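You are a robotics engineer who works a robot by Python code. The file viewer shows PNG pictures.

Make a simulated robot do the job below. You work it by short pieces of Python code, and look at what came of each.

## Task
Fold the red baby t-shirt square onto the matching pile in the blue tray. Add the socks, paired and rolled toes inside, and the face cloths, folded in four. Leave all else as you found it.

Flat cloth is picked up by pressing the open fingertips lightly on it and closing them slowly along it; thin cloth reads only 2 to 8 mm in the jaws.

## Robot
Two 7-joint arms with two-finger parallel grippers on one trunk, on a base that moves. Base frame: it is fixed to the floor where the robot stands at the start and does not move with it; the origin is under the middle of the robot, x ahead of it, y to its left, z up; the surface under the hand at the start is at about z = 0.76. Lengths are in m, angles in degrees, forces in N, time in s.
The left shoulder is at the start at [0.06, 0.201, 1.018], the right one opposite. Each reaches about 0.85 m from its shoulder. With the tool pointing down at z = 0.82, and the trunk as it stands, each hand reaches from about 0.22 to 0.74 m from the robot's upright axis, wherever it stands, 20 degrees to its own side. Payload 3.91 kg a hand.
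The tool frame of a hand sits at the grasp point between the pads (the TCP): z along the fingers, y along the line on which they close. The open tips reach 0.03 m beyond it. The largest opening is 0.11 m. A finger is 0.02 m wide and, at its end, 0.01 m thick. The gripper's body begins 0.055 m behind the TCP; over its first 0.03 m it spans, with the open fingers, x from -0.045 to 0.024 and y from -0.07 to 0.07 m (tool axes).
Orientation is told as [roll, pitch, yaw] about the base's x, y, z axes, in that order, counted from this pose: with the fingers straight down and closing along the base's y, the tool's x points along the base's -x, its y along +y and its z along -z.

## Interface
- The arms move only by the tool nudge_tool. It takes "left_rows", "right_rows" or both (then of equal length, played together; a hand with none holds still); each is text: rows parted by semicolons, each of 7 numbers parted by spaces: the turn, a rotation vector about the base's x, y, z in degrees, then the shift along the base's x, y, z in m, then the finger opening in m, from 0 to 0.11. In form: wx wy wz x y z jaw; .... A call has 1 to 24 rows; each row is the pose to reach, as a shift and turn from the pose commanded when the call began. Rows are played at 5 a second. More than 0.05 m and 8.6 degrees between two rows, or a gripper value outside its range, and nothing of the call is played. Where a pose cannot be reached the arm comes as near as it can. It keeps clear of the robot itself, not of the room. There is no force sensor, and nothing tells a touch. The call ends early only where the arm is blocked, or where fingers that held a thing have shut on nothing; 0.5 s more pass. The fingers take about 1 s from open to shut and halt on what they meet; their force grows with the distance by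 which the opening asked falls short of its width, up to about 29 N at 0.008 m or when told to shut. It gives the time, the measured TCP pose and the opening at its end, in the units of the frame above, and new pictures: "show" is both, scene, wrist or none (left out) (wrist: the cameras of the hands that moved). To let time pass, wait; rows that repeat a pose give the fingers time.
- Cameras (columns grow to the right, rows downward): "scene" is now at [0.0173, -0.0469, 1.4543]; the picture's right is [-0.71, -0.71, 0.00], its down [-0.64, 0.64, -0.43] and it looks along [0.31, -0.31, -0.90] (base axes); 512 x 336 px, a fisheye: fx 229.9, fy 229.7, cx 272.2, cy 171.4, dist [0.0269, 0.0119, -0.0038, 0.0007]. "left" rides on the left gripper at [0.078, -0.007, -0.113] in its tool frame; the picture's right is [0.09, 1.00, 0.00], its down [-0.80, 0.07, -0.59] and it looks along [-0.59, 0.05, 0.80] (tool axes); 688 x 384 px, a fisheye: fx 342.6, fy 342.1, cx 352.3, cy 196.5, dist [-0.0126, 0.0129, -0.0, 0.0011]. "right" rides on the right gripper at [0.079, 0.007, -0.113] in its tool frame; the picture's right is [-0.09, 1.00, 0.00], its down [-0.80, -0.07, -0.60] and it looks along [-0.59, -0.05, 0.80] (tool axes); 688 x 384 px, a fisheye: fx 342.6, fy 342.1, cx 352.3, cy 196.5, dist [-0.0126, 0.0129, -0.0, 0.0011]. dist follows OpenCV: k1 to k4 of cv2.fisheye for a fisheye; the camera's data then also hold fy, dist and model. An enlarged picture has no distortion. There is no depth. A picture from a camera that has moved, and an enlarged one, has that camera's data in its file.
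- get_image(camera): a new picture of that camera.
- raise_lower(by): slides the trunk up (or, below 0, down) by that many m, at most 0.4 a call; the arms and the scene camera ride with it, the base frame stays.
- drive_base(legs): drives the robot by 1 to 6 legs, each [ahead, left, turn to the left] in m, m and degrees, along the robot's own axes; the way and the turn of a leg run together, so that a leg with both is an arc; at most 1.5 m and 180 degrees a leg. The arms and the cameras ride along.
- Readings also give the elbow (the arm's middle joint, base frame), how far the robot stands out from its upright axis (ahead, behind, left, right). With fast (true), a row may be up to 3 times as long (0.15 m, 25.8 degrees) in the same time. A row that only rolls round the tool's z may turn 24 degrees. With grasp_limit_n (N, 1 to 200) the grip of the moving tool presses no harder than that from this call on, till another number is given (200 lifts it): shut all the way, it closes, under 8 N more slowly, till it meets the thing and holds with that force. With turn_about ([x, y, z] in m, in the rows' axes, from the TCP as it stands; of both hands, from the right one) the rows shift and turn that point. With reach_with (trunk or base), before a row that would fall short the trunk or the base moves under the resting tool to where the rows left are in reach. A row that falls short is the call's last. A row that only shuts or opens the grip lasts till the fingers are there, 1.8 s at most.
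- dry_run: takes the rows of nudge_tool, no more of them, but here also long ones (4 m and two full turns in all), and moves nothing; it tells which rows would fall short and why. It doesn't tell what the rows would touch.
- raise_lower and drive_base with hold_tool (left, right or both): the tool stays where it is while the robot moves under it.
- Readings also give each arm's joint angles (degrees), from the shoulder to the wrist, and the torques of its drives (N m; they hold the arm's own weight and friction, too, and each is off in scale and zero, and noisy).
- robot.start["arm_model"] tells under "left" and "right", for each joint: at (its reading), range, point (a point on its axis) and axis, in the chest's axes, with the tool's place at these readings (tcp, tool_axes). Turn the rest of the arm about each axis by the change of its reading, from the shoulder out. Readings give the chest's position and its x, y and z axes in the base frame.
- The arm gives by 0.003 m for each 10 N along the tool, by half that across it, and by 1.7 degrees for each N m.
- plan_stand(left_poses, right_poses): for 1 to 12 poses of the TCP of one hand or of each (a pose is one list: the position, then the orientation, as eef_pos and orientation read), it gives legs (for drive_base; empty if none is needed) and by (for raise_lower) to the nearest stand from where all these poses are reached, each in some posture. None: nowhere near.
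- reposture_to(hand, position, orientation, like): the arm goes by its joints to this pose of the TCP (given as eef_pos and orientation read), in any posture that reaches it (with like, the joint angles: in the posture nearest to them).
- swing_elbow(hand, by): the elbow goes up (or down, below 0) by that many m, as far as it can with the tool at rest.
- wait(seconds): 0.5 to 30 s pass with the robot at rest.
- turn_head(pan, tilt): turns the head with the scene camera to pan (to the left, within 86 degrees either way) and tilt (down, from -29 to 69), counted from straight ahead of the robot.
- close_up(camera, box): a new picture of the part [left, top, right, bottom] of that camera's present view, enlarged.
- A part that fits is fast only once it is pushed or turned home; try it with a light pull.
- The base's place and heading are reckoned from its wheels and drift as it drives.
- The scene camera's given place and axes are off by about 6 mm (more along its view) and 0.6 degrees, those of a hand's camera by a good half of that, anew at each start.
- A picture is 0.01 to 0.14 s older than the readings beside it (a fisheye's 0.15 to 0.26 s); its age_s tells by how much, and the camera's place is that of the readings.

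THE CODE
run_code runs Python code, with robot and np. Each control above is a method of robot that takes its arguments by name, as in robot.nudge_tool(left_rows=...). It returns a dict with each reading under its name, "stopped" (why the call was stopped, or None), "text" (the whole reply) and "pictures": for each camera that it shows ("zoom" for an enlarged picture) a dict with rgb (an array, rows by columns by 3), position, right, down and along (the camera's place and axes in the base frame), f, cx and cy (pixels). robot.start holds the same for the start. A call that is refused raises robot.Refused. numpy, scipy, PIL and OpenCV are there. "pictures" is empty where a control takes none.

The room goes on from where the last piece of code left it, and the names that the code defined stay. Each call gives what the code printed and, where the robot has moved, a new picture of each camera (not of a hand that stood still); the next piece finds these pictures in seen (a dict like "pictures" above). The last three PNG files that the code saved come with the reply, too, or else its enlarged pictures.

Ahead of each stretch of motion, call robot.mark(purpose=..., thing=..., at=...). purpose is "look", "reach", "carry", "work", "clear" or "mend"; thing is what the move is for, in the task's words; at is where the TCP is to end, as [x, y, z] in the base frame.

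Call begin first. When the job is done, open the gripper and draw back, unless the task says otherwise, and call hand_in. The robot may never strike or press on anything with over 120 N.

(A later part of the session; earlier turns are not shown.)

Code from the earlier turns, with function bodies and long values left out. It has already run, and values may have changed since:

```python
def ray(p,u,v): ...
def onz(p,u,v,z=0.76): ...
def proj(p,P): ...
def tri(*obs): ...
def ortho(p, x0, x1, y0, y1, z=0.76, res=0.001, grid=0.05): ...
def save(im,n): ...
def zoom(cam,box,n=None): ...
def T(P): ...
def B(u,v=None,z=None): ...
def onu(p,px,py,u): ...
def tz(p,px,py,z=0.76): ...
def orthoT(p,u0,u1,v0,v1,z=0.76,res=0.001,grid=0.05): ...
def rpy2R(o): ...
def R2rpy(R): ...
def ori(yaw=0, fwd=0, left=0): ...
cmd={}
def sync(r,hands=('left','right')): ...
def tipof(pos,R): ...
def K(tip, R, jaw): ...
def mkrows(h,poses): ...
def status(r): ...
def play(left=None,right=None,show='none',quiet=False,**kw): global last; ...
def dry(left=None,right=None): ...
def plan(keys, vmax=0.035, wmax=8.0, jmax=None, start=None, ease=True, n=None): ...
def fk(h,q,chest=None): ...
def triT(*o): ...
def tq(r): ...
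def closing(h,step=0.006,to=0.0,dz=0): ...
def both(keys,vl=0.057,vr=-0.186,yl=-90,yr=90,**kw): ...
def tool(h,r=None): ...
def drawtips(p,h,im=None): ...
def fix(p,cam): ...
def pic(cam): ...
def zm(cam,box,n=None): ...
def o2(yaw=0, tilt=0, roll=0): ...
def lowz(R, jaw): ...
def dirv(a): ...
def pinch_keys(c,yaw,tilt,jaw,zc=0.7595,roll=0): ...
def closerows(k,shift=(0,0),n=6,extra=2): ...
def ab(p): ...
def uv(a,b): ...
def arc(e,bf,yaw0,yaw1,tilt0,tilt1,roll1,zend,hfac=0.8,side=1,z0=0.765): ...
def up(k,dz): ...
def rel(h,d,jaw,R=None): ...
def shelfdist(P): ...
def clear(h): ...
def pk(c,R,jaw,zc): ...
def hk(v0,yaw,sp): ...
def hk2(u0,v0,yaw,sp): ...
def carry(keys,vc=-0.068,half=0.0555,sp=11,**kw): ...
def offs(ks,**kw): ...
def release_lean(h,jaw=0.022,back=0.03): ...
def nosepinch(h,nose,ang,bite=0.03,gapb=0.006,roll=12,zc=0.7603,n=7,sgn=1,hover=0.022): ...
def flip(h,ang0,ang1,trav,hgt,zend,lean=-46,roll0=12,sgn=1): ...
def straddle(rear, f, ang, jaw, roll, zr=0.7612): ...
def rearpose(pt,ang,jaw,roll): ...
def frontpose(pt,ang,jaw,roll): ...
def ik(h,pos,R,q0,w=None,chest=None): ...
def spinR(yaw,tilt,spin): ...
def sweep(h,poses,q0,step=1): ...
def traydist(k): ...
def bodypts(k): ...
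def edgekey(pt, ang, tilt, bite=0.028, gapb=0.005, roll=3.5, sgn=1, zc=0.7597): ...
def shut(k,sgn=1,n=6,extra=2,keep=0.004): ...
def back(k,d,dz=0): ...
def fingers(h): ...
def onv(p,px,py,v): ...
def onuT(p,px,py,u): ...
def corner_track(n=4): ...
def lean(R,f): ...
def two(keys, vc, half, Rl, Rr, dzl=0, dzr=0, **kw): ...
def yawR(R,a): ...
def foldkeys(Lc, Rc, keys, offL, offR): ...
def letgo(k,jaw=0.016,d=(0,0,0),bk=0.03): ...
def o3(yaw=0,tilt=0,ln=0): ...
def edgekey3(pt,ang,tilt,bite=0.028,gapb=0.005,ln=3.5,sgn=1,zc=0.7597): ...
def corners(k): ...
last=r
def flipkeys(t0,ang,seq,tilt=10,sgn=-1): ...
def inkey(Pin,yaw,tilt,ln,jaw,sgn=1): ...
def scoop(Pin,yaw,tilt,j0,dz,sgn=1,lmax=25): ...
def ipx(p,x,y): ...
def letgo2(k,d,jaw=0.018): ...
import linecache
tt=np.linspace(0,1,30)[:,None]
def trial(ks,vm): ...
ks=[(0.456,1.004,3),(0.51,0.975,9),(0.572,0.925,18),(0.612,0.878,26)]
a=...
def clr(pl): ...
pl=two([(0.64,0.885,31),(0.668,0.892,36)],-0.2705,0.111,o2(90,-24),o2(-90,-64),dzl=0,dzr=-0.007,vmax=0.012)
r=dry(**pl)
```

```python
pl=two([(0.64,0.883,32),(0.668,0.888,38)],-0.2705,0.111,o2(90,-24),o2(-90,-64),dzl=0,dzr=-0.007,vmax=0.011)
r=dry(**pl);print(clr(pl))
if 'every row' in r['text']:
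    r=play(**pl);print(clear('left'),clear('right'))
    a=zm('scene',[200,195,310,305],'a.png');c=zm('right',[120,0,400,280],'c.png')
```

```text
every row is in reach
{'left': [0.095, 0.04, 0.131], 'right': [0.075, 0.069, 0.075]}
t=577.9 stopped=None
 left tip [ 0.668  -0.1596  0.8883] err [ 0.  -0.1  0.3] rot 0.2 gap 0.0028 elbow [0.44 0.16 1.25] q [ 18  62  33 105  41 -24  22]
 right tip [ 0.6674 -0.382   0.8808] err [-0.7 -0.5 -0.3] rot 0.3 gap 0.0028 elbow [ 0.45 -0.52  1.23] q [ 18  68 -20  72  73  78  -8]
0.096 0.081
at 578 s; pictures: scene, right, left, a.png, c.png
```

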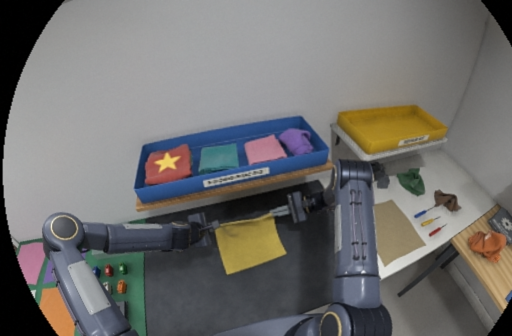

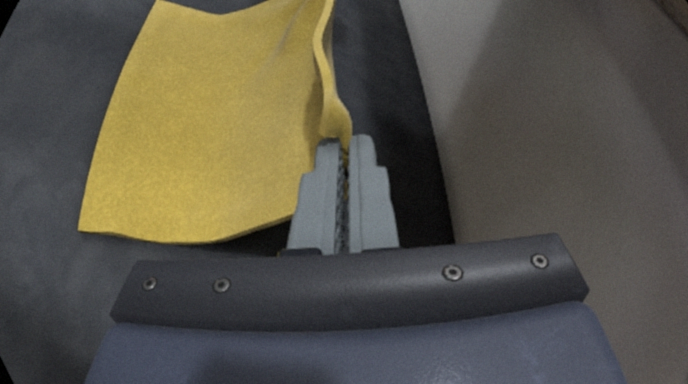

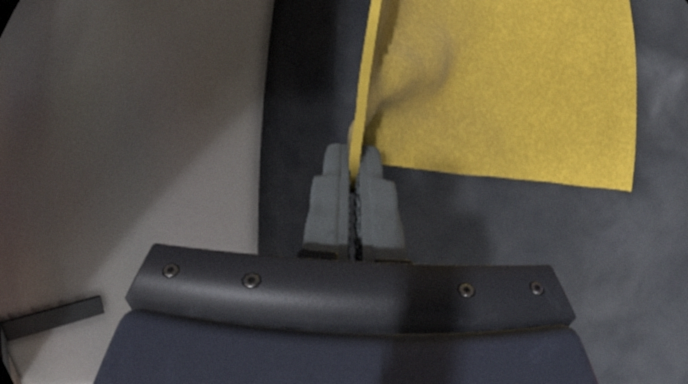

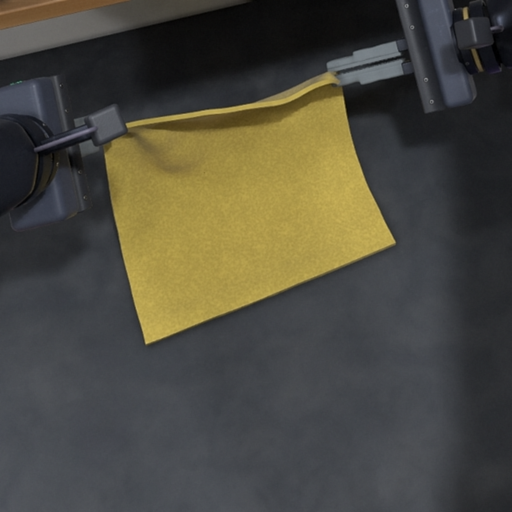

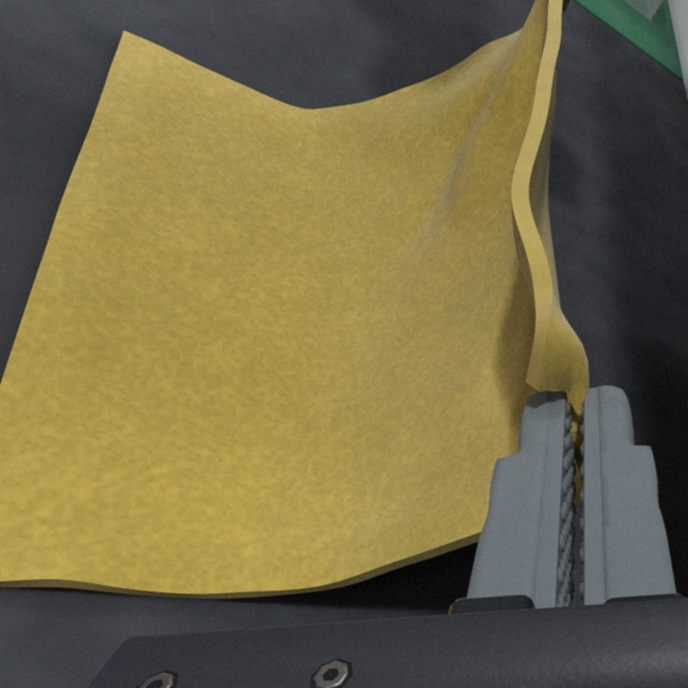

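```python
pl_=pic('left');pr_=pic('right')
Ls=[tz(a,147,343,.764),tz(pl_,632,191,.764),tz(c,124,31,.764)];Rs=[tz(a,396,243,.764),tz(pr_,79,231,.764)];print(Ls,Rs)
Lc=np.mean(Ls[:2],0)[:2];Rc=np.mean(Rs[:2],0)[:2];print(Lc,Rc,np.linalg.norm(Lc-Rc))
print('TR',triT((a,339,79),(c,535,386)),tipof(*cmd['right'][:2]))
FK=[(0.14,0.112,30,o2(90,-23),o2(-90,-64)),(0.112,0.102,29,o2(90,-22),o2(-90,-62)),(0.076,0.078,31,o2(90,-21),o2(-90,-56)),(0.05,0.054,32,o2(90,-20),o2(-90,-50))]
offL,offR=(0.014,0.017),(0.008,0.024)
ks=foldkeys(Lc,Rc,FK,offL,offR)
for h in ks: print([(tipof(*k[:2]).round(3).tolist(),round(float(bodypts(k)[:,2].min()),3)) for k in ks[h]])
pl=plan(ks,vmax=0.013);r=dry(**pl);print(clr(pl))
```

```text
[array([ 0.5223, -0.1607,  0.764 ]), array([ 0.5216, -0.1616,  0.764 ]), array([ 0.5169, -0.1591,  0.764 ])] [array([ 0.5409, -0.4092,  0.764 ]), array([ 0.5384, -0.4094,  0.764 ])]
[ 0.5219 -0.1611] [ 0.5397 -0.4093] 0.24878684185643538
TR (array([ 0.6504, -0.3871,  0.8948]), [0.0025, 0.0025]) [ 0.668  -0.3815  0.881 ]
[([0.662, -0.165, 0.873], 0.891), ([0.634, -0.167, 0.863], 0.884), ([0.598, -0.17, 0.839], 0.857), ([0.572, -0.172, 0.815], 0.833)]
[([0.679, -0.391, 0.867], 0.829), ([0.652, -0.393, 0.857], 0.824), ([0.617, -0.396, 0.835], 0.807), ([0.592, -0.398, 0.812], 0.792)]
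every row is in reach
{'left': [0.084, 0.036, 0.072], 'right': [0.063, 0.06, 0.031]}
at 578 s; pictures: scene
```

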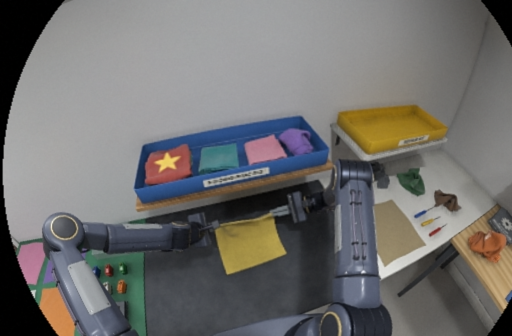

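```python
FK=[(0.128,0.119,36,o2(90,-23),o2(-90,-64)),(0.092,0.105,32,o2(90,-22),o2(-90,-61)),(0.066,0.081,31,o2(90,-21),o2(-90,-56)),(0.047,0.055,32,o2(90,-20),o2(-90,-50))]
offL,offR=(0.016,0.017),(0.009,0.024)
ks=foldkeys(Lc,Rc,FK,offL,offR)
pl=plan(ks,vmax=0.013);r=dry(**pl);cl=clr(pl);print(cl)
if 'every row' in r['text'] and cl['left'][1]>0.028 and cl['right'][0]>0.068:
    r=play(**pl)
    a=zm('scene',[205,205,310,310],'a.png');b=zm('left',[220,0,540,260],'b.png');c=zm('right',[160,0,480,260],'c.png')
```

```text
every row is in reach
{'left': [0.104, 0.042, 0.073], 'right': [0.075, 0.067, 0.032]}
t=580.9 stopped=None
 left tip [ 0.5684 -0.1741  0.8158] err [-0.9 -0.1 -0.2] rot 0.3 gap 0.0028 elbow [0.46 0.15 1.2 ] q [ 18  74  33 117  32 -46  36]
 right tip [ 0.5882 -0.3975  0.8118] err [-0.8 -0.8 -0.8] rot 0.4 gap 0.0028 elbow [ 0.45 -0.52  1.24] q [ 17  66 -26  89  75  66 -20]
at 581 s; pictures: scene, right, left, a.png, b.png, c.png
```

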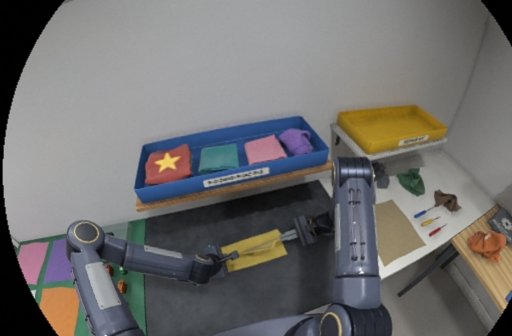

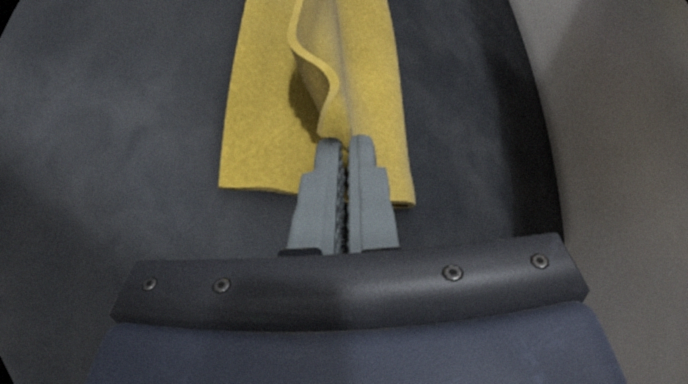

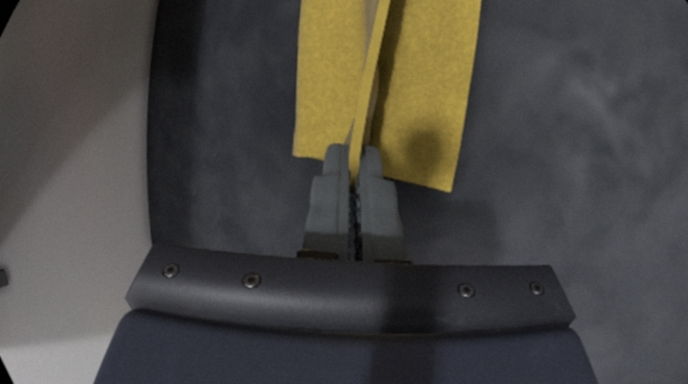

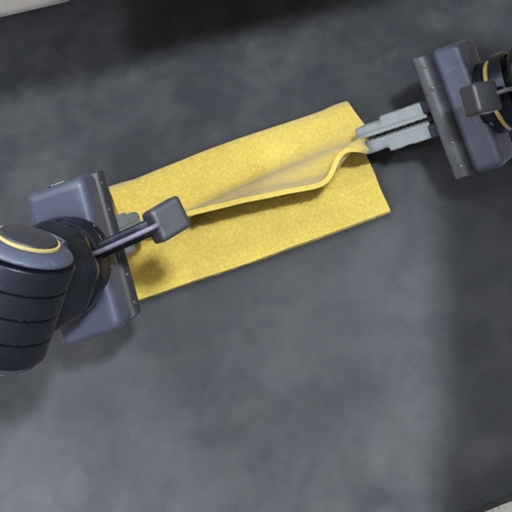

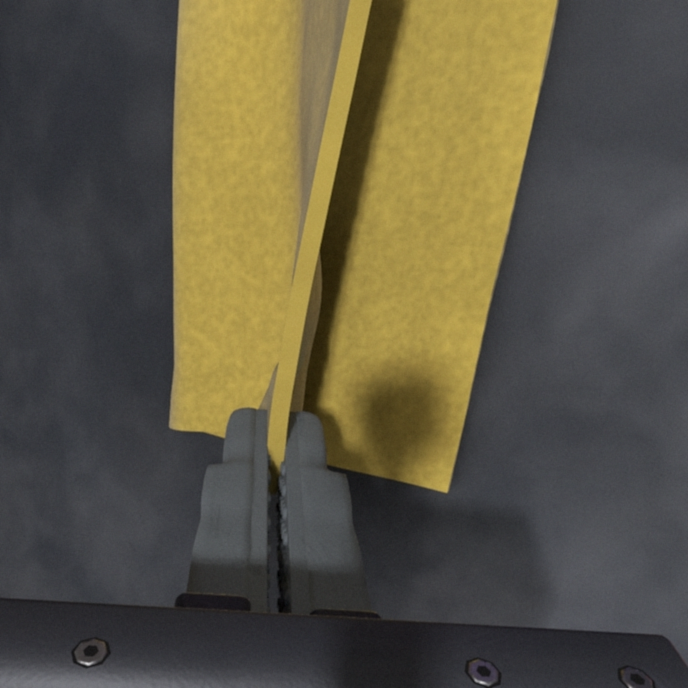

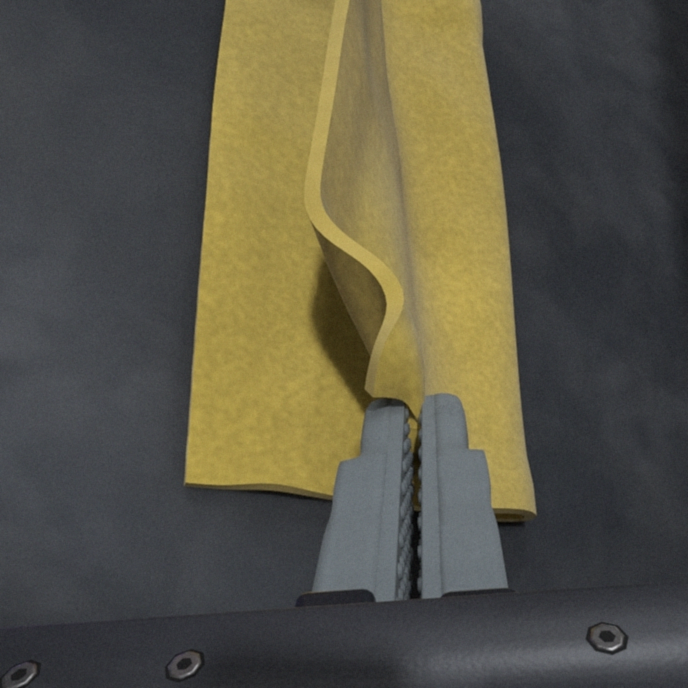

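```python
L1=tz(b,448,491,.764);Lf=tz(b,169,427,.767);R1=tz(c,185,484,.764);Rf=tz(c,536,514,.766)
print(L1,Lf,np.linalg.norm(L1-Lf),'\n',R1,Rf,np.linalg.norm(R1-Rf),np.linalg.norm(L1-R1))
for n,p1,p2 in (('L',(140,299),(112,186)),('M',(265,257),(228,141)),('R',(389,210),(347,102))):
    s1,s2=tz(a,*p1,.764),tz(a,*p2,.768);print(n,s1.round(4),s2.round(4),np.linalg.norm(s1-s2).round(4))
print('TR',triT((a,367,150),(c,368,390)),tipof(*cmd['right'][:2]))
```

```text
[ 0.5306 -0.1623  0.764 ] [ 0.645 -0.158  0.767] 0.11444283877615827 
 [ 0.5356 -0.4098  0.764 ] [ 0.6655 -0.4028  0.766 ] 0.13018987023773915 0.2475812066795791
L [ 0.5312 -0.1689  0.764 ] [ 0.6452 -0.1618  0.768 ] 0.1143
M [ 0.533  -0.2847  0.764 ] [ 0.6576 -0.2806  0.768 ] 0.1248
R [ 0.5398 -0.4096  0.764 ] [ 0.6632 -0.4099  0.768 ] 0.1234
TR (array([ 0.5702, -0.3972,  0.8265]), [0.0018, 0.0018]) [ 0.5892 -0.3967  0.8127]
at 581 s; pictures: none, as the robot has not moved
```

```python
Lc,Rc=(0.5308,-0.1635),(0.5372,-0.4098)
offL,offR=(0.014,0.017),(0.005,0.022)
ks={'left':foldkeys(Lc,Rc,[(0.033,0.032,29,o2(90,-21),o2(-90,-43)),(0.019,0.018,28,o2(90,-22),o2(-90,-35))],offL,offR)['left'],
    'right':foldkeys(Lc,Rc,[(0.033,0.036,33,o2(90,-21),o2(-90,-44)),(0.021,0.019,33,o2(90,-22),o2(-90,-36))],offL,offR)['right']}
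for h in ks: print([(tipof(*k[:2]).round(3).tolist(),round(float(bodypts(k)[:,2].min()),3)) for k in ks[h]])
pl=plan(ks,vmax=0.009,wmax=6,ease=False)
d=-0.016*dirv(1.5)+[0,0,0.027]
for h in pl: pl[h]+=letgo2(pl[h][-1],d)
print([round(float(np.linalg.norm(tipof(*l[:2])-tipof(*r_[:2]))),3) for l,r_ in zip(pl['left'],pl['right'])])
r=dry(**pl);print(clr(pl))
if 'every row' in r['text'] and min(v[2] for v in clr(pl).values())>0.010:
    r=play(**pl)
    a=zm('scene',[205,205,310,310],'a.png');b=zm('left',[160,0,480,260],'b.png');c=zm('right',[200,0,520,260],'c.png')
```

```text
[([0.563, -0.177, 0.793], 0.814), ([0.549, -0.177, 0.779], 0.8)]
[([0.573, -0.404, 0.795], 0.782), ([0.561, -0.404, 0.779], 0.776)]
[0.225, 0.227, 0.227, 0.227, 0.227, 0.227, 0.227, 0.227, 0.227, 0.227, 0.227, 0.227]
every row is in reach
{'left': [0.165, 0.137, 0.04], 'right': [0.146, 0.139, 0.016]}
t=583.9 stopped=None
 left tip [ 0.5378 -0.1767  0.8087] err [-0.7  0.5  0.3] rot 0.3 gap 0.0236 elbow [0.46 0.15 1.19] q [ 20  73  33 120  32 -42  35]
 right tip [ 0.5502 -0.405   0.8085] err [-0.4 -0.5 -0.7] rot 0.2 gap 0.0238 elbow [ 0.43 -0.52  1.28] q [ 16  58 -24 109  93  50 -41]
at 584 s; pictures: scene, right, left, a.png, b.png, c.png
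```

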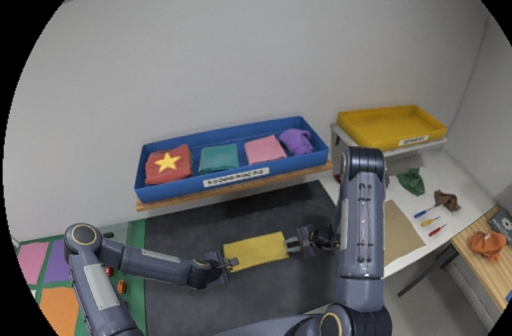

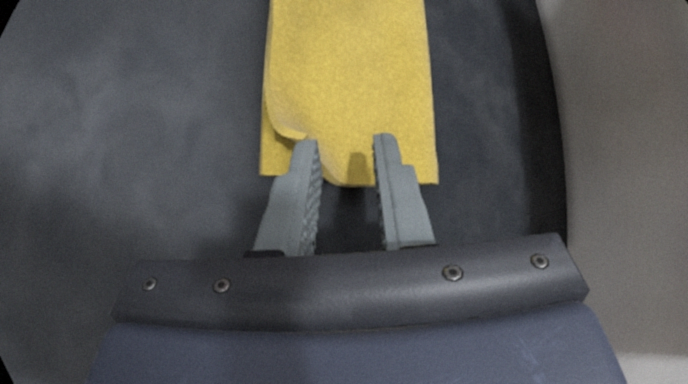

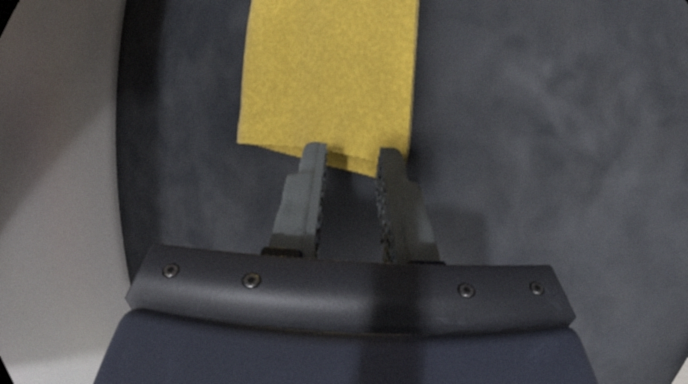

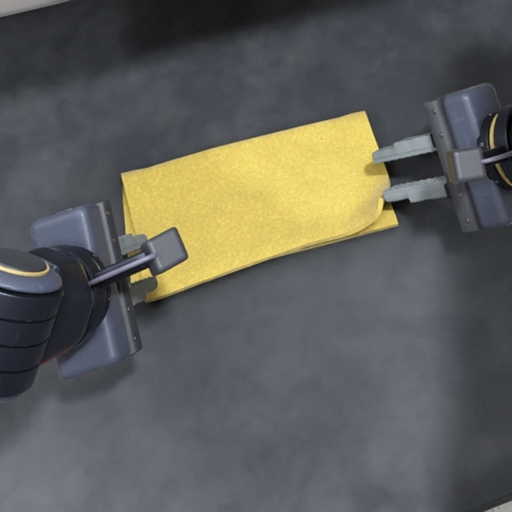

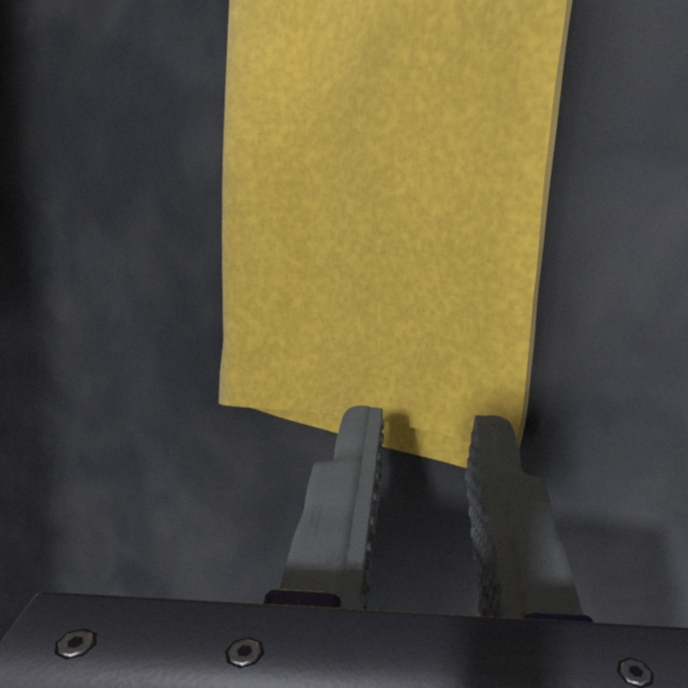

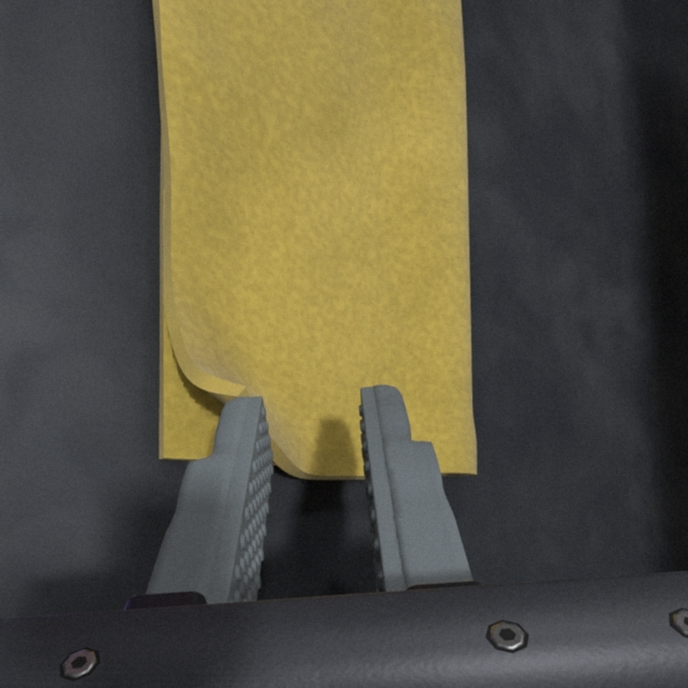

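```python
pf=tz(b,219,403,.767);pn=tz(b,466,466,.764);print(pf,pn,tz(b,460,428,.767),tz(c,160,458,.764),tz(c,477,473,.767),tz(a,121,173,.768),tz(a,364,111,.768),tz(a,398,225,.764))
kE=edgekey3((0.582,-0.160),-89,16,bite=0.031,gapb=0.005,ln=7,sgn=-1);print(corners(kE))
Rr0=cmd['right'][1]
pl=plan({'right':[K((0.522,-0.404,0.818),lean(o2(-86,-32),29),0.025),K((0.52,-0.36,0.84),o3(-60,0,14),0.028),K((0.562,-0.25,0.83),o3(-17,13,0),0.034),up(kE,0.018)],
         'left':[K((0.52,-0.16,0.83),lean(o2(90,-27),24),0.025),K((0.50,-0.08,0.86),lean(o2(88,-45),14),0.027),K((0.48,0.02,0.89),o2(90,-58),0.03),K((0.47,0.06,0.90),o2(90,-62),0.032)]},vmax=[0.014,0.028,0.032,0.022])
r=dry(**pl);print(clr(pl),len(pl['right']))
print(min(np.linalg.norm(bodypts(l)[:,None]-bodypts(r_)[None],axis=2).min() for l,r_ in zip(pl['left'],pl['right'])))
if 'every row' in r['text']:
    robot.mark(purpose='reach',thing='yellow face cloth, short end',at=kE[0].tolist())
    r=play(**pl);c=zm('right',[100,0,480,280],'c.png');a=zm('scene',[205,205,310,310],'a.png');print(fingers('right'),clear('right'))
```

```text
[ 0.6562 -0.1713  0.767 ] [ 0.5435 -0.1645  0.764 ] [ 0.5462 -0.1778  0.767 ] [ 0.5201 -0.4108  0.764 ] [ 0.6509 -0.4186  0.767 ] [ 0.6561 -0.1722  0.768 ] [ 0.6472 -0.4231  0.768 ] [ 0.523  -0.4123  0.764 ]
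[[0.5825, -0.1913, 0.7649], [0.5819, -0.1553, 0.7604]]
every row is in reach
{'right': [0.116, 0.071, 0.05], 'left': [0.177, 0.121, 0.075]} 18
0.18147553716184558
t=588.9 stopped=None
 left tip [0.4693 0.0611 0.8996] err [-0.7  1.  -0.3] rot 0.3 gap 0.0326 elbow [0.32 0.28 1.29] q [ 50  48  12 100  25  63  33]
 right tip [ 0.5917 -0.1732  0.7833] err [-0.1 -0.4 -0.1] rot 0.1 gap 0.0368 elbow [ 0.33 -0.11  1.25] q [-59  88 -47  90  51  23  -4]
[array([ 0.5825, -0.192 ,  0.7828]), array([ 0.5818, -0.1555,  0.7783])] 0.125
at 589 s; pictures: scene, right, left, c.png, a.png
```

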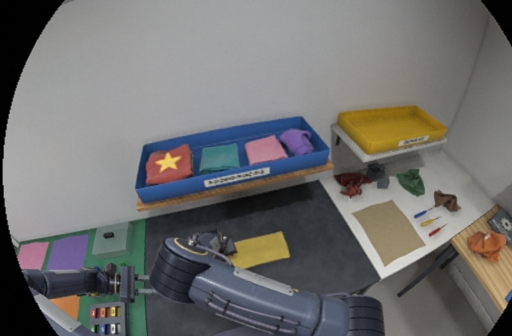

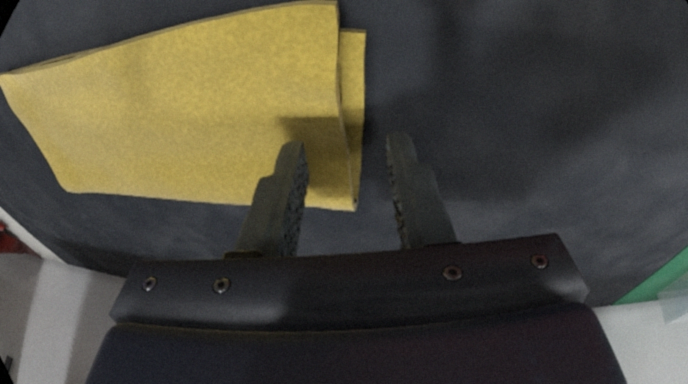

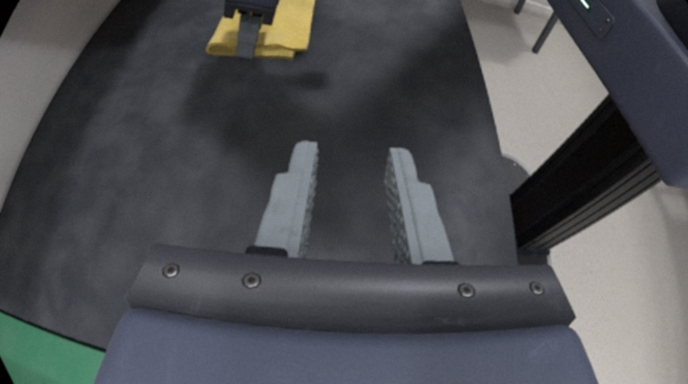

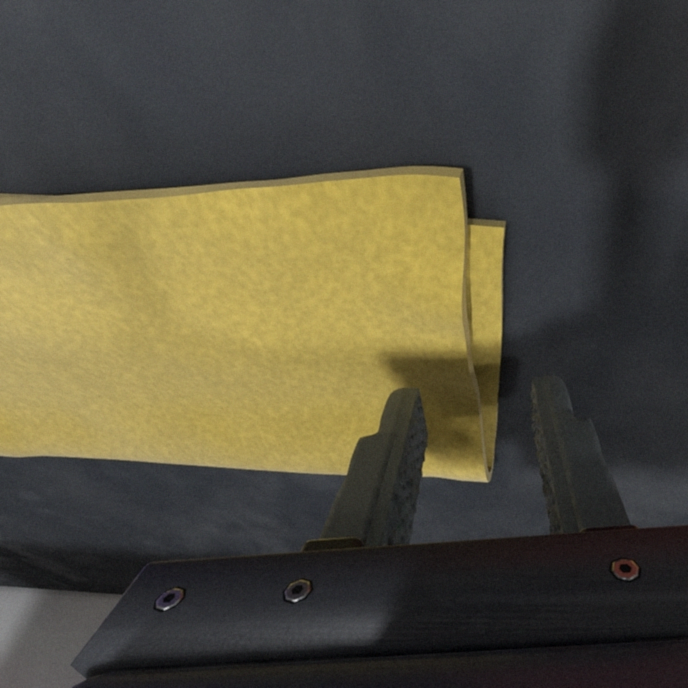

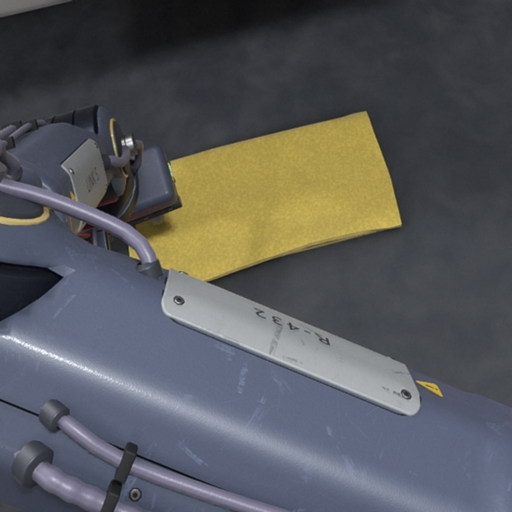

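```python
for n,p_,z in (('top corner',(462,176),.768),('bot corner',(504,227),.764),('bot1',(503,300),.764),('bot2',(499,400),.764),('top1',(466,300),.769),('top2',(474,390),.769),('fold',(488,481),.767)): print(n,tz(c,*p_,z).round(4))
print(tz(a,401,226,.765),tz(a,366,112,.768),tz(a,300,250,.765),tz(a,210,281,.765))
```

```text
top corner [ 0.5236 -0.1734  0.768 ]
bot corner [ 0.5386 -0.1634  0.764 ]
bot1 [ 0.562  -0.1645  0.764 ]
bot2 [ 0.6077 -0.1677  0.764 ]
top1 [ 0.5587 -0.1758  0.769 ]
top2 [ 0.5976 -0.1766  0.769 ]
fold [ 0.6615 -0.1753  0.767 ]
[ 0.5213 -0.4131  0.765 ] [ 0.6463 -0.4234  0.768 ] [ 0.529  -0.3156  0.765 ] [ 0.5271 -0.23    0.765 ]
at 589 s; pictures: none, as the robot has not moved
```

```python
kE=edgekey3((0.584,-0.1657),-93,16,bite=0.033,gapb=0.0045,ln=7,sgn=-1);print(corners(kE))
r=play(right=plan({'right':[up(kE,0.008),kE]},vmax=[0.009,0.005],ease=False)['right']+shut(kE,sgn=-1,keep=0.006))
b=zm('right',[220,0,480,240],'b.png')
if last['right_finger_gap']>0.006:
    t0=tipof(*cmd['right'][:2]);print(t0)
    ks=flipkeys(t0,-92.6,[(0.008,0.028,0),(0.038,0.064,-12),(0.085,0.088,-26),(0.129,0.072,-42),(0.160,0.048,-53)],tilt=16)
    pl=plan({'right':ks},vmax=0.015);r=dry(**pl);cl=clr(pl);print(cl)
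    if 'every row' in r['text'] and cl['right'][1]>0.025 and cl['right'][0]>0.07:
        robot.mark(purpose='work',thing='yellow face cloth: fold in four',at=B(0.585,-0.39,0.80).tolist())
        r=play(**pl)
        c=zm('right',[140,0,540,290],'c.png');a=zm('scene',[236,212,306,282],'a.png')
```

```text
[[0.5823, -0.199, 0.765], [0.5842, -0.1615, 0.7604]]
t=591.2 stopped=None
 left tip [0.4692 0.0611 0.8996] err [-0.7  1.  -0.3] rot 0.3 gap 0.0326 elbow [0.32 0.28 1.29] q [ 50  48  12 100  25  63  33]
 right tip [ 0.5923 -0.1936  0.7679] err [ 0.1 -0.5  0.8] rot 0.3 gap 0.0076 elbow [ 0.34 -0.12  1.24] q [-56  89 -46  91  52  21  -3]
[ 0.5922 -0.1932  0.767 ]
every row is in reach
{'right': [0.108, 0.066, 0.037]}
t=595.6 stopped=None
 left tip [0.4693 0.0603 0.8998] err [-0.7  0.2 -0.1] rot 0.4 gap 0.0326 elbow [0.32 0.28 1.28] q [ 50  48  12 100  25  64  33]
 right tip [ 0.5847 -0.3538  0.8086] err [-0.3 -0.7  0. ] rot 0.3 gap 0.0072 elbow [ 0.36 -0.64  1.2 ] q [ 46  65  22  97  38  29 -64]
at 596 s; pictures: scene, right, b.png, c.png, a.png
```

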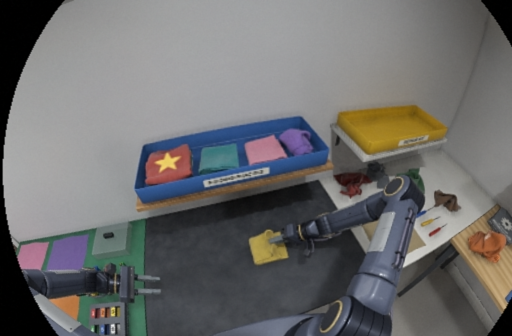

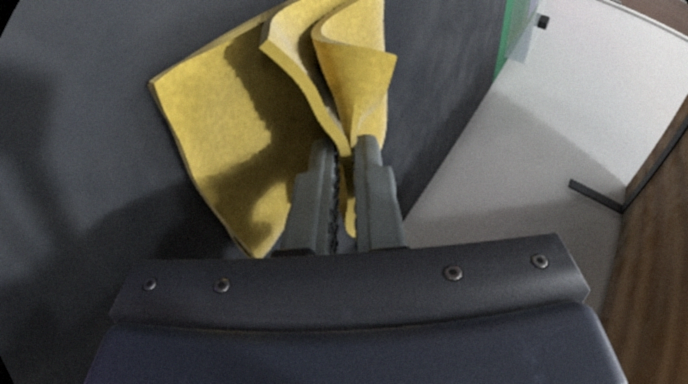

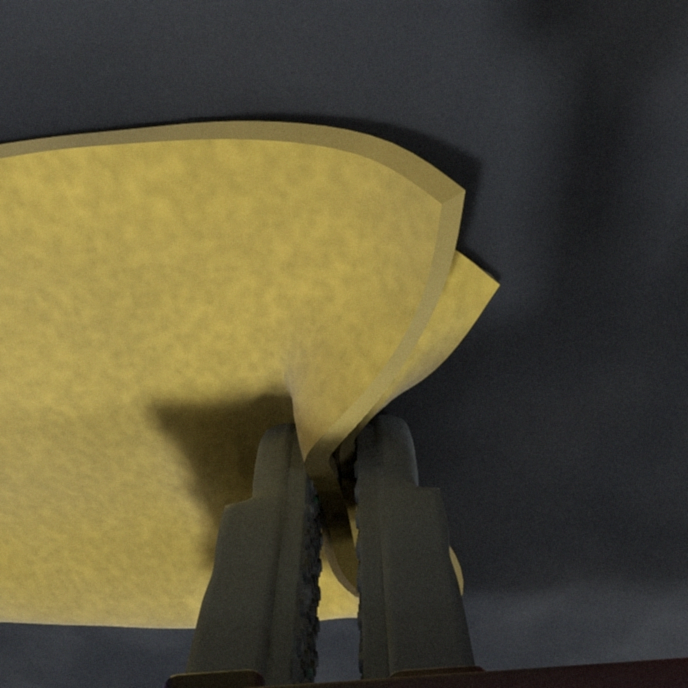

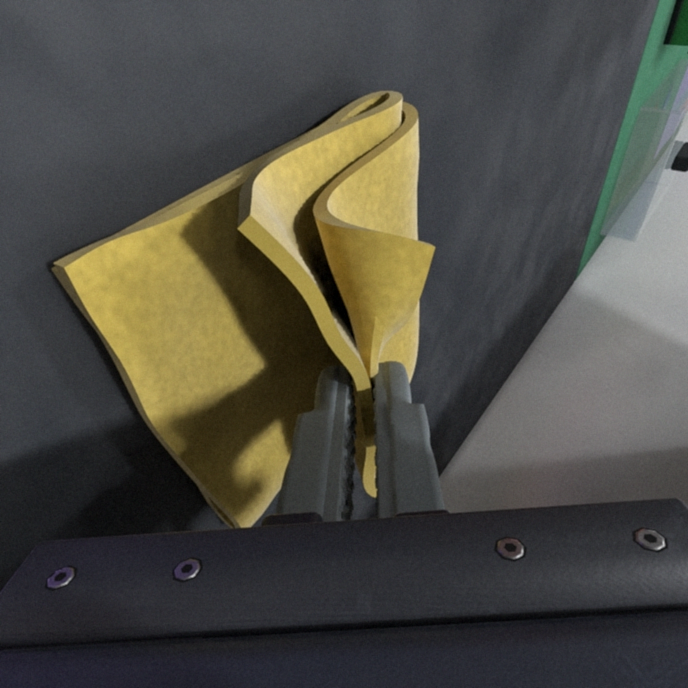

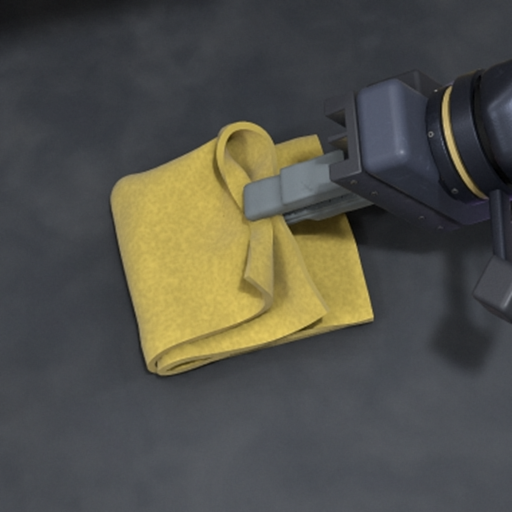

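```python
P={n:tz(a,*p_,z) for n,p_,z in (('Rb',(374,320),.764),('Rf',(317,136),.769),('nose n',(150,368),.772),('nose f',(112,188),.774))}
for n in P: print(n,P[n].round(4))
print(np.linalg.norm(P['Rb']-P['nose n']),np.linalg.norm(P['Rf']-P['nose f']))
print('c4',triT((a,243,278),(c,435,247)),'c3',triT((a,326,311),(c,246,224)),'bend',triT((a,272,300),(c,316,208)),fingers('right'))
a2=zm('scene',[256,222,292,258],'a2.png');c2=zm('right',[295,20,415,200],'c2.png');l=pic('left');pp=proj(l,B(0.59,-0.34,0.80));print(pp)
```

```text
Rb [ 0.5216 -0.4078  0.764 ]
Rf [ 0.6457 -0.4167  0.769 ]
nose n [ 0.5314 -0.275   0.772 ]
nose f [ 0.6477 -0.2818  0.774 ]
0.13334530213209123 0.13496151976068485
c4 (array([ 0.5388, -0.3331,  0.8252]), [0.0009, 0.0009]) c3 (array([ 0.5165, -0.375 ,  0.8021]), [0.0014, 0.0014]) bend (array([ 0.5303, -0.3481,  0.7983]), [0.0048, 0.0048]) [array([ 0.5751, -0.3533,  0.804 ]), array([ 0.5753, -0.349 ,  0.8097])]
[277.9963 -34.7431]
at 596 s; pictures: a2.png, c2.png
```

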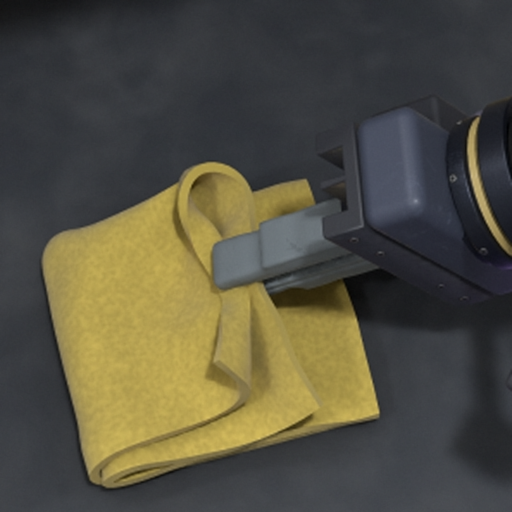

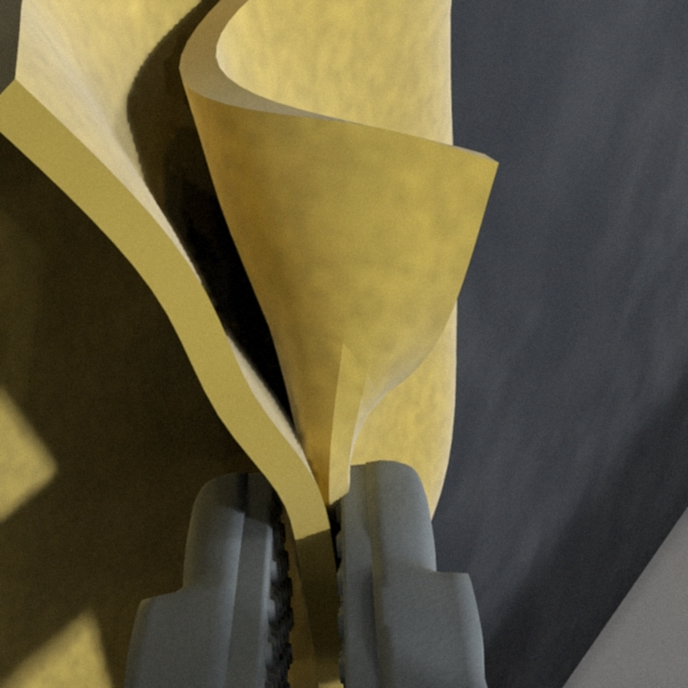

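```python
t1=tipof(*cmd['right'][:2]);f=dirv(-92.6);ya=-2.6
ks=[K(t1+0.018*f+[0.001,0,-0.0105],o3(ya,16,56),0),K(t1+0.033*f+[0.002,0,-0.0185],o3(ya,16,58),0)]
print([round(float(bodypts(k)[:,2].min()),3) for k in ks])
rows=plan({'right':ks},vmax=0.008,wmax=5,ease=False)['right']
rows+=letgo(rows[-1],jaw=0.02)[:2];t1=tipof(*rows[-1][:2])
rows+=plan({'right':[K(t1+0.014*f+[0,0,0.011],o3(ya,16,53),0.02),K(t1+0.024*f+[-0.003,0,0.038],o3(ya,16,33),0.032),K(t1+0.018*f+[-0.008,0,0.036],o3(ya,16,16),0.044)]},start={'right':rows[-1]},vmax=[0.007,0.014,0.014],ease=False)['right']
r=dry(right=rows);cl=clr({'right':rows});print(cl)
if 'every row' in r['text'] and cl['right'][2]>0.01:
    r=play(right=rows)
    c=zm('right',[200,0,570,270],'c.png');a=zm('scene',[236,212,306,282],'a.png')
```

```text
[0.782, 0.77]
every row is in reach
{'right': [0.121, 0.079, 0.01]}
at 596 s; pictures: scene
```

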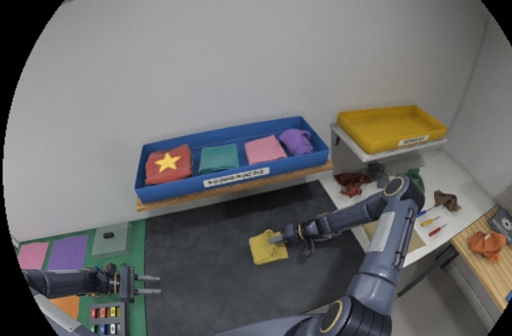

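```python
t1=tipof(*cmd['right'][:2])
ks=[K(t1+0.018*f+[0.001,0,-0.0105],o3(ya,16,55.5),0),K(t1+0.033*f+[0.002,0,-0.018],o3(ya,16,57),0)]
rows=plan({'right':ks},vmax=0.008,wmax=5,ease=False)['right']
rows+=letgo(rows[-1],jaw=0.02)[:2];t1=tipof(*rows[-1][:2])
rows+=plan({'right':[K(t1+0.014*f+[0,0,0.011],o3(ya,16,53),0.02),K(t1+0.024*f+[-0.003,0,0.038],o3(ya,16,33),0.032),K(t1+0.018*f+[-0.008,0,0.036],o3(ya,16,16),0.044)]},start={'right':rows[-1]},vmax=[0.007,0.014,0.014],ease=False)['right']
r=dry(right=rows);cl=clr({'right':rows});print(cl)
if 'every row' in r['text'] and cl['right'][2]>0.009:
    r=play(right=rows)
    c=zm('right',[200,0,570,270],'c.png');a=zm('scene',[236,212,306,282],'a.png')
```

```text
every row is in reach
{'right': [0.123, 0.079, 0.012]}
t=599.2 stopped=None
 left tip [0.4692 0.0604 0.8999] err [-0.7  0.3  0. ] rot 0.4 gap 0.0326 elbow [0.32 0.28 1.28] q [ 50  48  12 100  25  64  33]
 right tip [ 0.5768 -0.4005  0.8333] err [-0.1 -0.7  0.1] rot 0.3 gap 0.0442 elbow [ 0.39 -0.51  1.34] q [ 12  47  -4 110  30   6 -43]
at 599 s; pictures: scene, right, c.png, a.png
```

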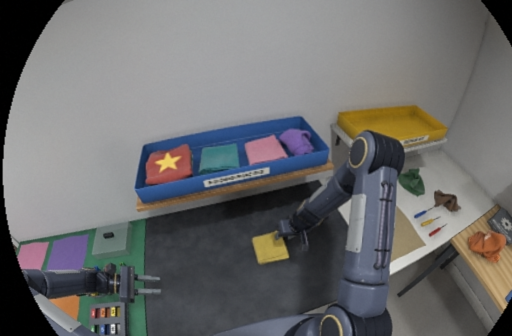

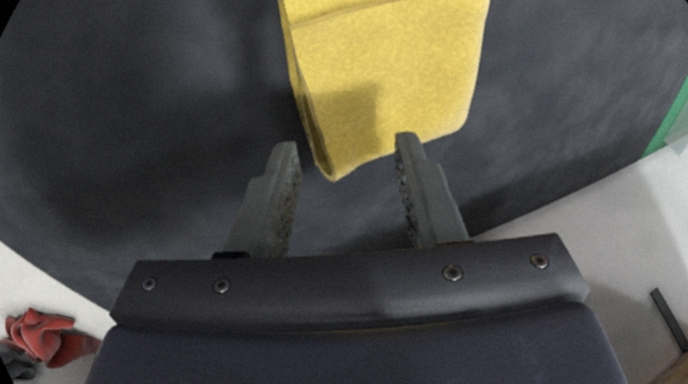

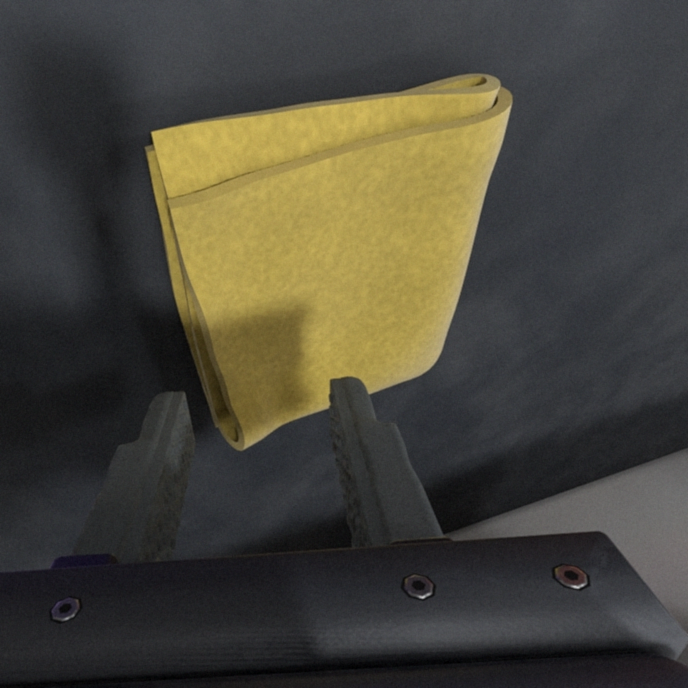

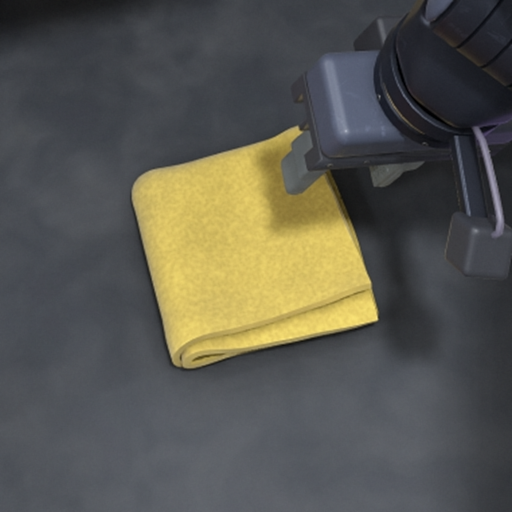

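```python
for n,p_,z in (('1',(146,149),.762),('1b',(160,235),.762),('1c',(180,320),.762),('1d',(200,385),.762),('1far',(218,427),.762),('3',(152,133),.770),('4',(168,205),.774),('4b',(190,280),.774),('4c',(215,360),.775),('4far',(242,449),.776),('nose n',(511,100),.772),('nose f',(437,365),.772)): print(n,tz(c,*p_,z).round(4))
print(triT((a,378,320),(c,152,133)),triT((a,372,286),(c,168,202)))
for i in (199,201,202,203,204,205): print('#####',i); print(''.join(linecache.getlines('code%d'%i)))
```

```text
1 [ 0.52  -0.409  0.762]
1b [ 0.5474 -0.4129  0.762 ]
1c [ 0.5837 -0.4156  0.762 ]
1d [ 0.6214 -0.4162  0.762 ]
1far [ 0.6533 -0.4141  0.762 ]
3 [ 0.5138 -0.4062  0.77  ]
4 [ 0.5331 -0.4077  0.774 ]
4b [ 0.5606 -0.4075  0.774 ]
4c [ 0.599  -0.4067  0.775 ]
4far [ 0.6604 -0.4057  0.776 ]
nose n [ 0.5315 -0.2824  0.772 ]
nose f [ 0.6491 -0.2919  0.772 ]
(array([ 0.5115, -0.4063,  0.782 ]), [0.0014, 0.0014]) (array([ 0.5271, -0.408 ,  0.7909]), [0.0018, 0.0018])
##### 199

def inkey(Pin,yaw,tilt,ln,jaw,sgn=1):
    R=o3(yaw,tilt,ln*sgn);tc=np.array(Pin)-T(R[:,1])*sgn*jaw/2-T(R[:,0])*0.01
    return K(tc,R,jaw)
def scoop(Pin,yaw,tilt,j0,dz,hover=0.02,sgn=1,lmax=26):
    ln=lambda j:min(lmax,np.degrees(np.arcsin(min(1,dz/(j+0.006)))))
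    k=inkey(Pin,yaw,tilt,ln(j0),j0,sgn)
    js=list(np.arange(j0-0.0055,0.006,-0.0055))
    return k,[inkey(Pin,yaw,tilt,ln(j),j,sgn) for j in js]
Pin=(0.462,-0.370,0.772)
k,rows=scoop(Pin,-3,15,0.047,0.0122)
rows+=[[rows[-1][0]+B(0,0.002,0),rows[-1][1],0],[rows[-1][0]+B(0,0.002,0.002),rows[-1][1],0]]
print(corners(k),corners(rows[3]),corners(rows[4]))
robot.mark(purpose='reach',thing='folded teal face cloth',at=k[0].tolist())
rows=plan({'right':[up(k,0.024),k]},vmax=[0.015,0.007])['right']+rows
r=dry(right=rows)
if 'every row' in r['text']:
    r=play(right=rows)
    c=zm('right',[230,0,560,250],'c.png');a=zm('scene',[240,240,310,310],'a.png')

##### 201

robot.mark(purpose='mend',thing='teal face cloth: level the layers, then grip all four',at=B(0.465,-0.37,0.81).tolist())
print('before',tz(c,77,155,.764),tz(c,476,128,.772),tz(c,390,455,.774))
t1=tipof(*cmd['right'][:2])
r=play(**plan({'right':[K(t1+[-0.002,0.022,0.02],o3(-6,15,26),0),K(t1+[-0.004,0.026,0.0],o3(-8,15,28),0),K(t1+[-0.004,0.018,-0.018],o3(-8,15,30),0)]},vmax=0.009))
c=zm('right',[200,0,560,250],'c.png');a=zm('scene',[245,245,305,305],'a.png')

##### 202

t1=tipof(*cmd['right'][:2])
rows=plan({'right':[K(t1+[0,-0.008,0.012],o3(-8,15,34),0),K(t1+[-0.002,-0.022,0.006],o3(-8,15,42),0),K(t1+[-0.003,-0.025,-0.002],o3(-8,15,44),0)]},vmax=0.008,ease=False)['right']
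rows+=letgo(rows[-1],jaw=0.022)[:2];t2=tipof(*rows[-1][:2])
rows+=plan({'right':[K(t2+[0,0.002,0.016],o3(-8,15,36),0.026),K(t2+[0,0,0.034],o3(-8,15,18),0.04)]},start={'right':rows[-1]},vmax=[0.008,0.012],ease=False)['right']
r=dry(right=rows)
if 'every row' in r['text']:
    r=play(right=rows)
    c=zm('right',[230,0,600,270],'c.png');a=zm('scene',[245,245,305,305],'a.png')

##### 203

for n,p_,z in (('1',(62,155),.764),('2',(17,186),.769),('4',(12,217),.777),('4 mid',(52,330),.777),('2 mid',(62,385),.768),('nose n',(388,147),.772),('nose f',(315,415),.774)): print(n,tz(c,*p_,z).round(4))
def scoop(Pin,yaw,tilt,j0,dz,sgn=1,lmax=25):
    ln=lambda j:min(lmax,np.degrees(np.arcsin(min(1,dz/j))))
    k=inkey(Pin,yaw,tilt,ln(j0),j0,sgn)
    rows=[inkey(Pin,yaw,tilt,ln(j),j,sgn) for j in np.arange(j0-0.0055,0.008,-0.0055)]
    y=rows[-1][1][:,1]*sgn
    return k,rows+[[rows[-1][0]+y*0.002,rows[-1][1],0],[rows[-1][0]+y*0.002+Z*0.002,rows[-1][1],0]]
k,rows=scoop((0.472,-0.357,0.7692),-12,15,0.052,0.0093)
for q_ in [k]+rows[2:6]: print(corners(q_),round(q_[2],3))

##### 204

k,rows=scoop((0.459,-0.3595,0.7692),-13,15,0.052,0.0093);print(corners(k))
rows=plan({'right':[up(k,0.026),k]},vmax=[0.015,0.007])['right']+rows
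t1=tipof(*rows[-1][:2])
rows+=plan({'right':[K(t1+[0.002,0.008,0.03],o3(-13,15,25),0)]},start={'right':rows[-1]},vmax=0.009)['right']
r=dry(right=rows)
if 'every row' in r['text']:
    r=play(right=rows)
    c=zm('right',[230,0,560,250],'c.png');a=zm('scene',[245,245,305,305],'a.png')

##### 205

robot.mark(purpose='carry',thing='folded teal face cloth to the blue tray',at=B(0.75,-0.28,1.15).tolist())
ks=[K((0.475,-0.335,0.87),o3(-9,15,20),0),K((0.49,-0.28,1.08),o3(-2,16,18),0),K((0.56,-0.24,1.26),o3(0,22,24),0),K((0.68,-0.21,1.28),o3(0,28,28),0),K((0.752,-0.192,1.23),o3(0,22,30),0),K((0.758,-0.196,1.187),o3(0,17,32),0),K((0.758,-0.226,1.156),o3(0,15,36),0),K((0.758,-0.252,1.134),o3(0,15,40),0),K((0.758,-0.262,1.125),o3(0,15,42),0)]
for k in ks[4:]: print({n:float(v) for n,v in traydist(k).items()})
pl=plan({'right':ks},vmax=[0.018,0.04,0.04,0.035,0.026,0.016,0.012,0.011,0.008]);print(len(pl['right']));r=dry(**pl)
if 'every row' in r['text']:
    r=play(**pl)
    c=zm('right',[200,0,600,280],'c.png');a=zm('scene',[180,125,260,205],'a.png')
at 599 s; pictures: none, as the robot has not moved
```

```python
k,rows=scoop((0.5765,-0.3702,0.7692),-3,16,0.052,0.0093);print(corners(k))
P=plan({'right':[up(k,0.028),k]},vmax=[0.018,0.009])['right']
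kl=rows[-1];t1=tipof(*kl[:2])
lift=plan({'right':[K(t1+[-0.002,0.008,0.03],o3(-3,16,25),0)]},start={'right':kl},vmax=0.010,ease=False)['right']
r=dry(right=P+rows+lift);cl=clr({'right':P+rows+lift});print(cl)
if 'every row' in r['text'] and cl['right'][0]>0.07:
    robot.mark(purpose='reach',thing='yellow face cloth, folded in four',at=k[0].tolist())
    play(right=P+rows+lift)
    a=zm('scene',[236,212,306,282],'a.png'); c=zm('right',[220,0,500,250],'c.png')
```

```text
[[0.5738, -0.4213, 0.7599], [0.5765, -0.3702, 0.7692]]
every row is in reach
{'right': [0.121, 0.078, 0.046]}
t=603.5 stopped=None
 left tip [0.4692 0.0606 0.9   ] err [-0.7  0.5  0.1] rot 0.3 gap 0.0326 elbow [0.32 0.28 1.29] q [ 50  48  12 100  25  64  33]
 right tip [ 0.584  -0.3687  0.8016] err [ 0.2 -0.5 -0.1] rot 0.1 gap 0.0104 elbow [ 0.4  -0.56  1.28] q [ 25  55   9 106  26   5 -44]
at 604 s; pictures: scene, right, a.png, c.png
```

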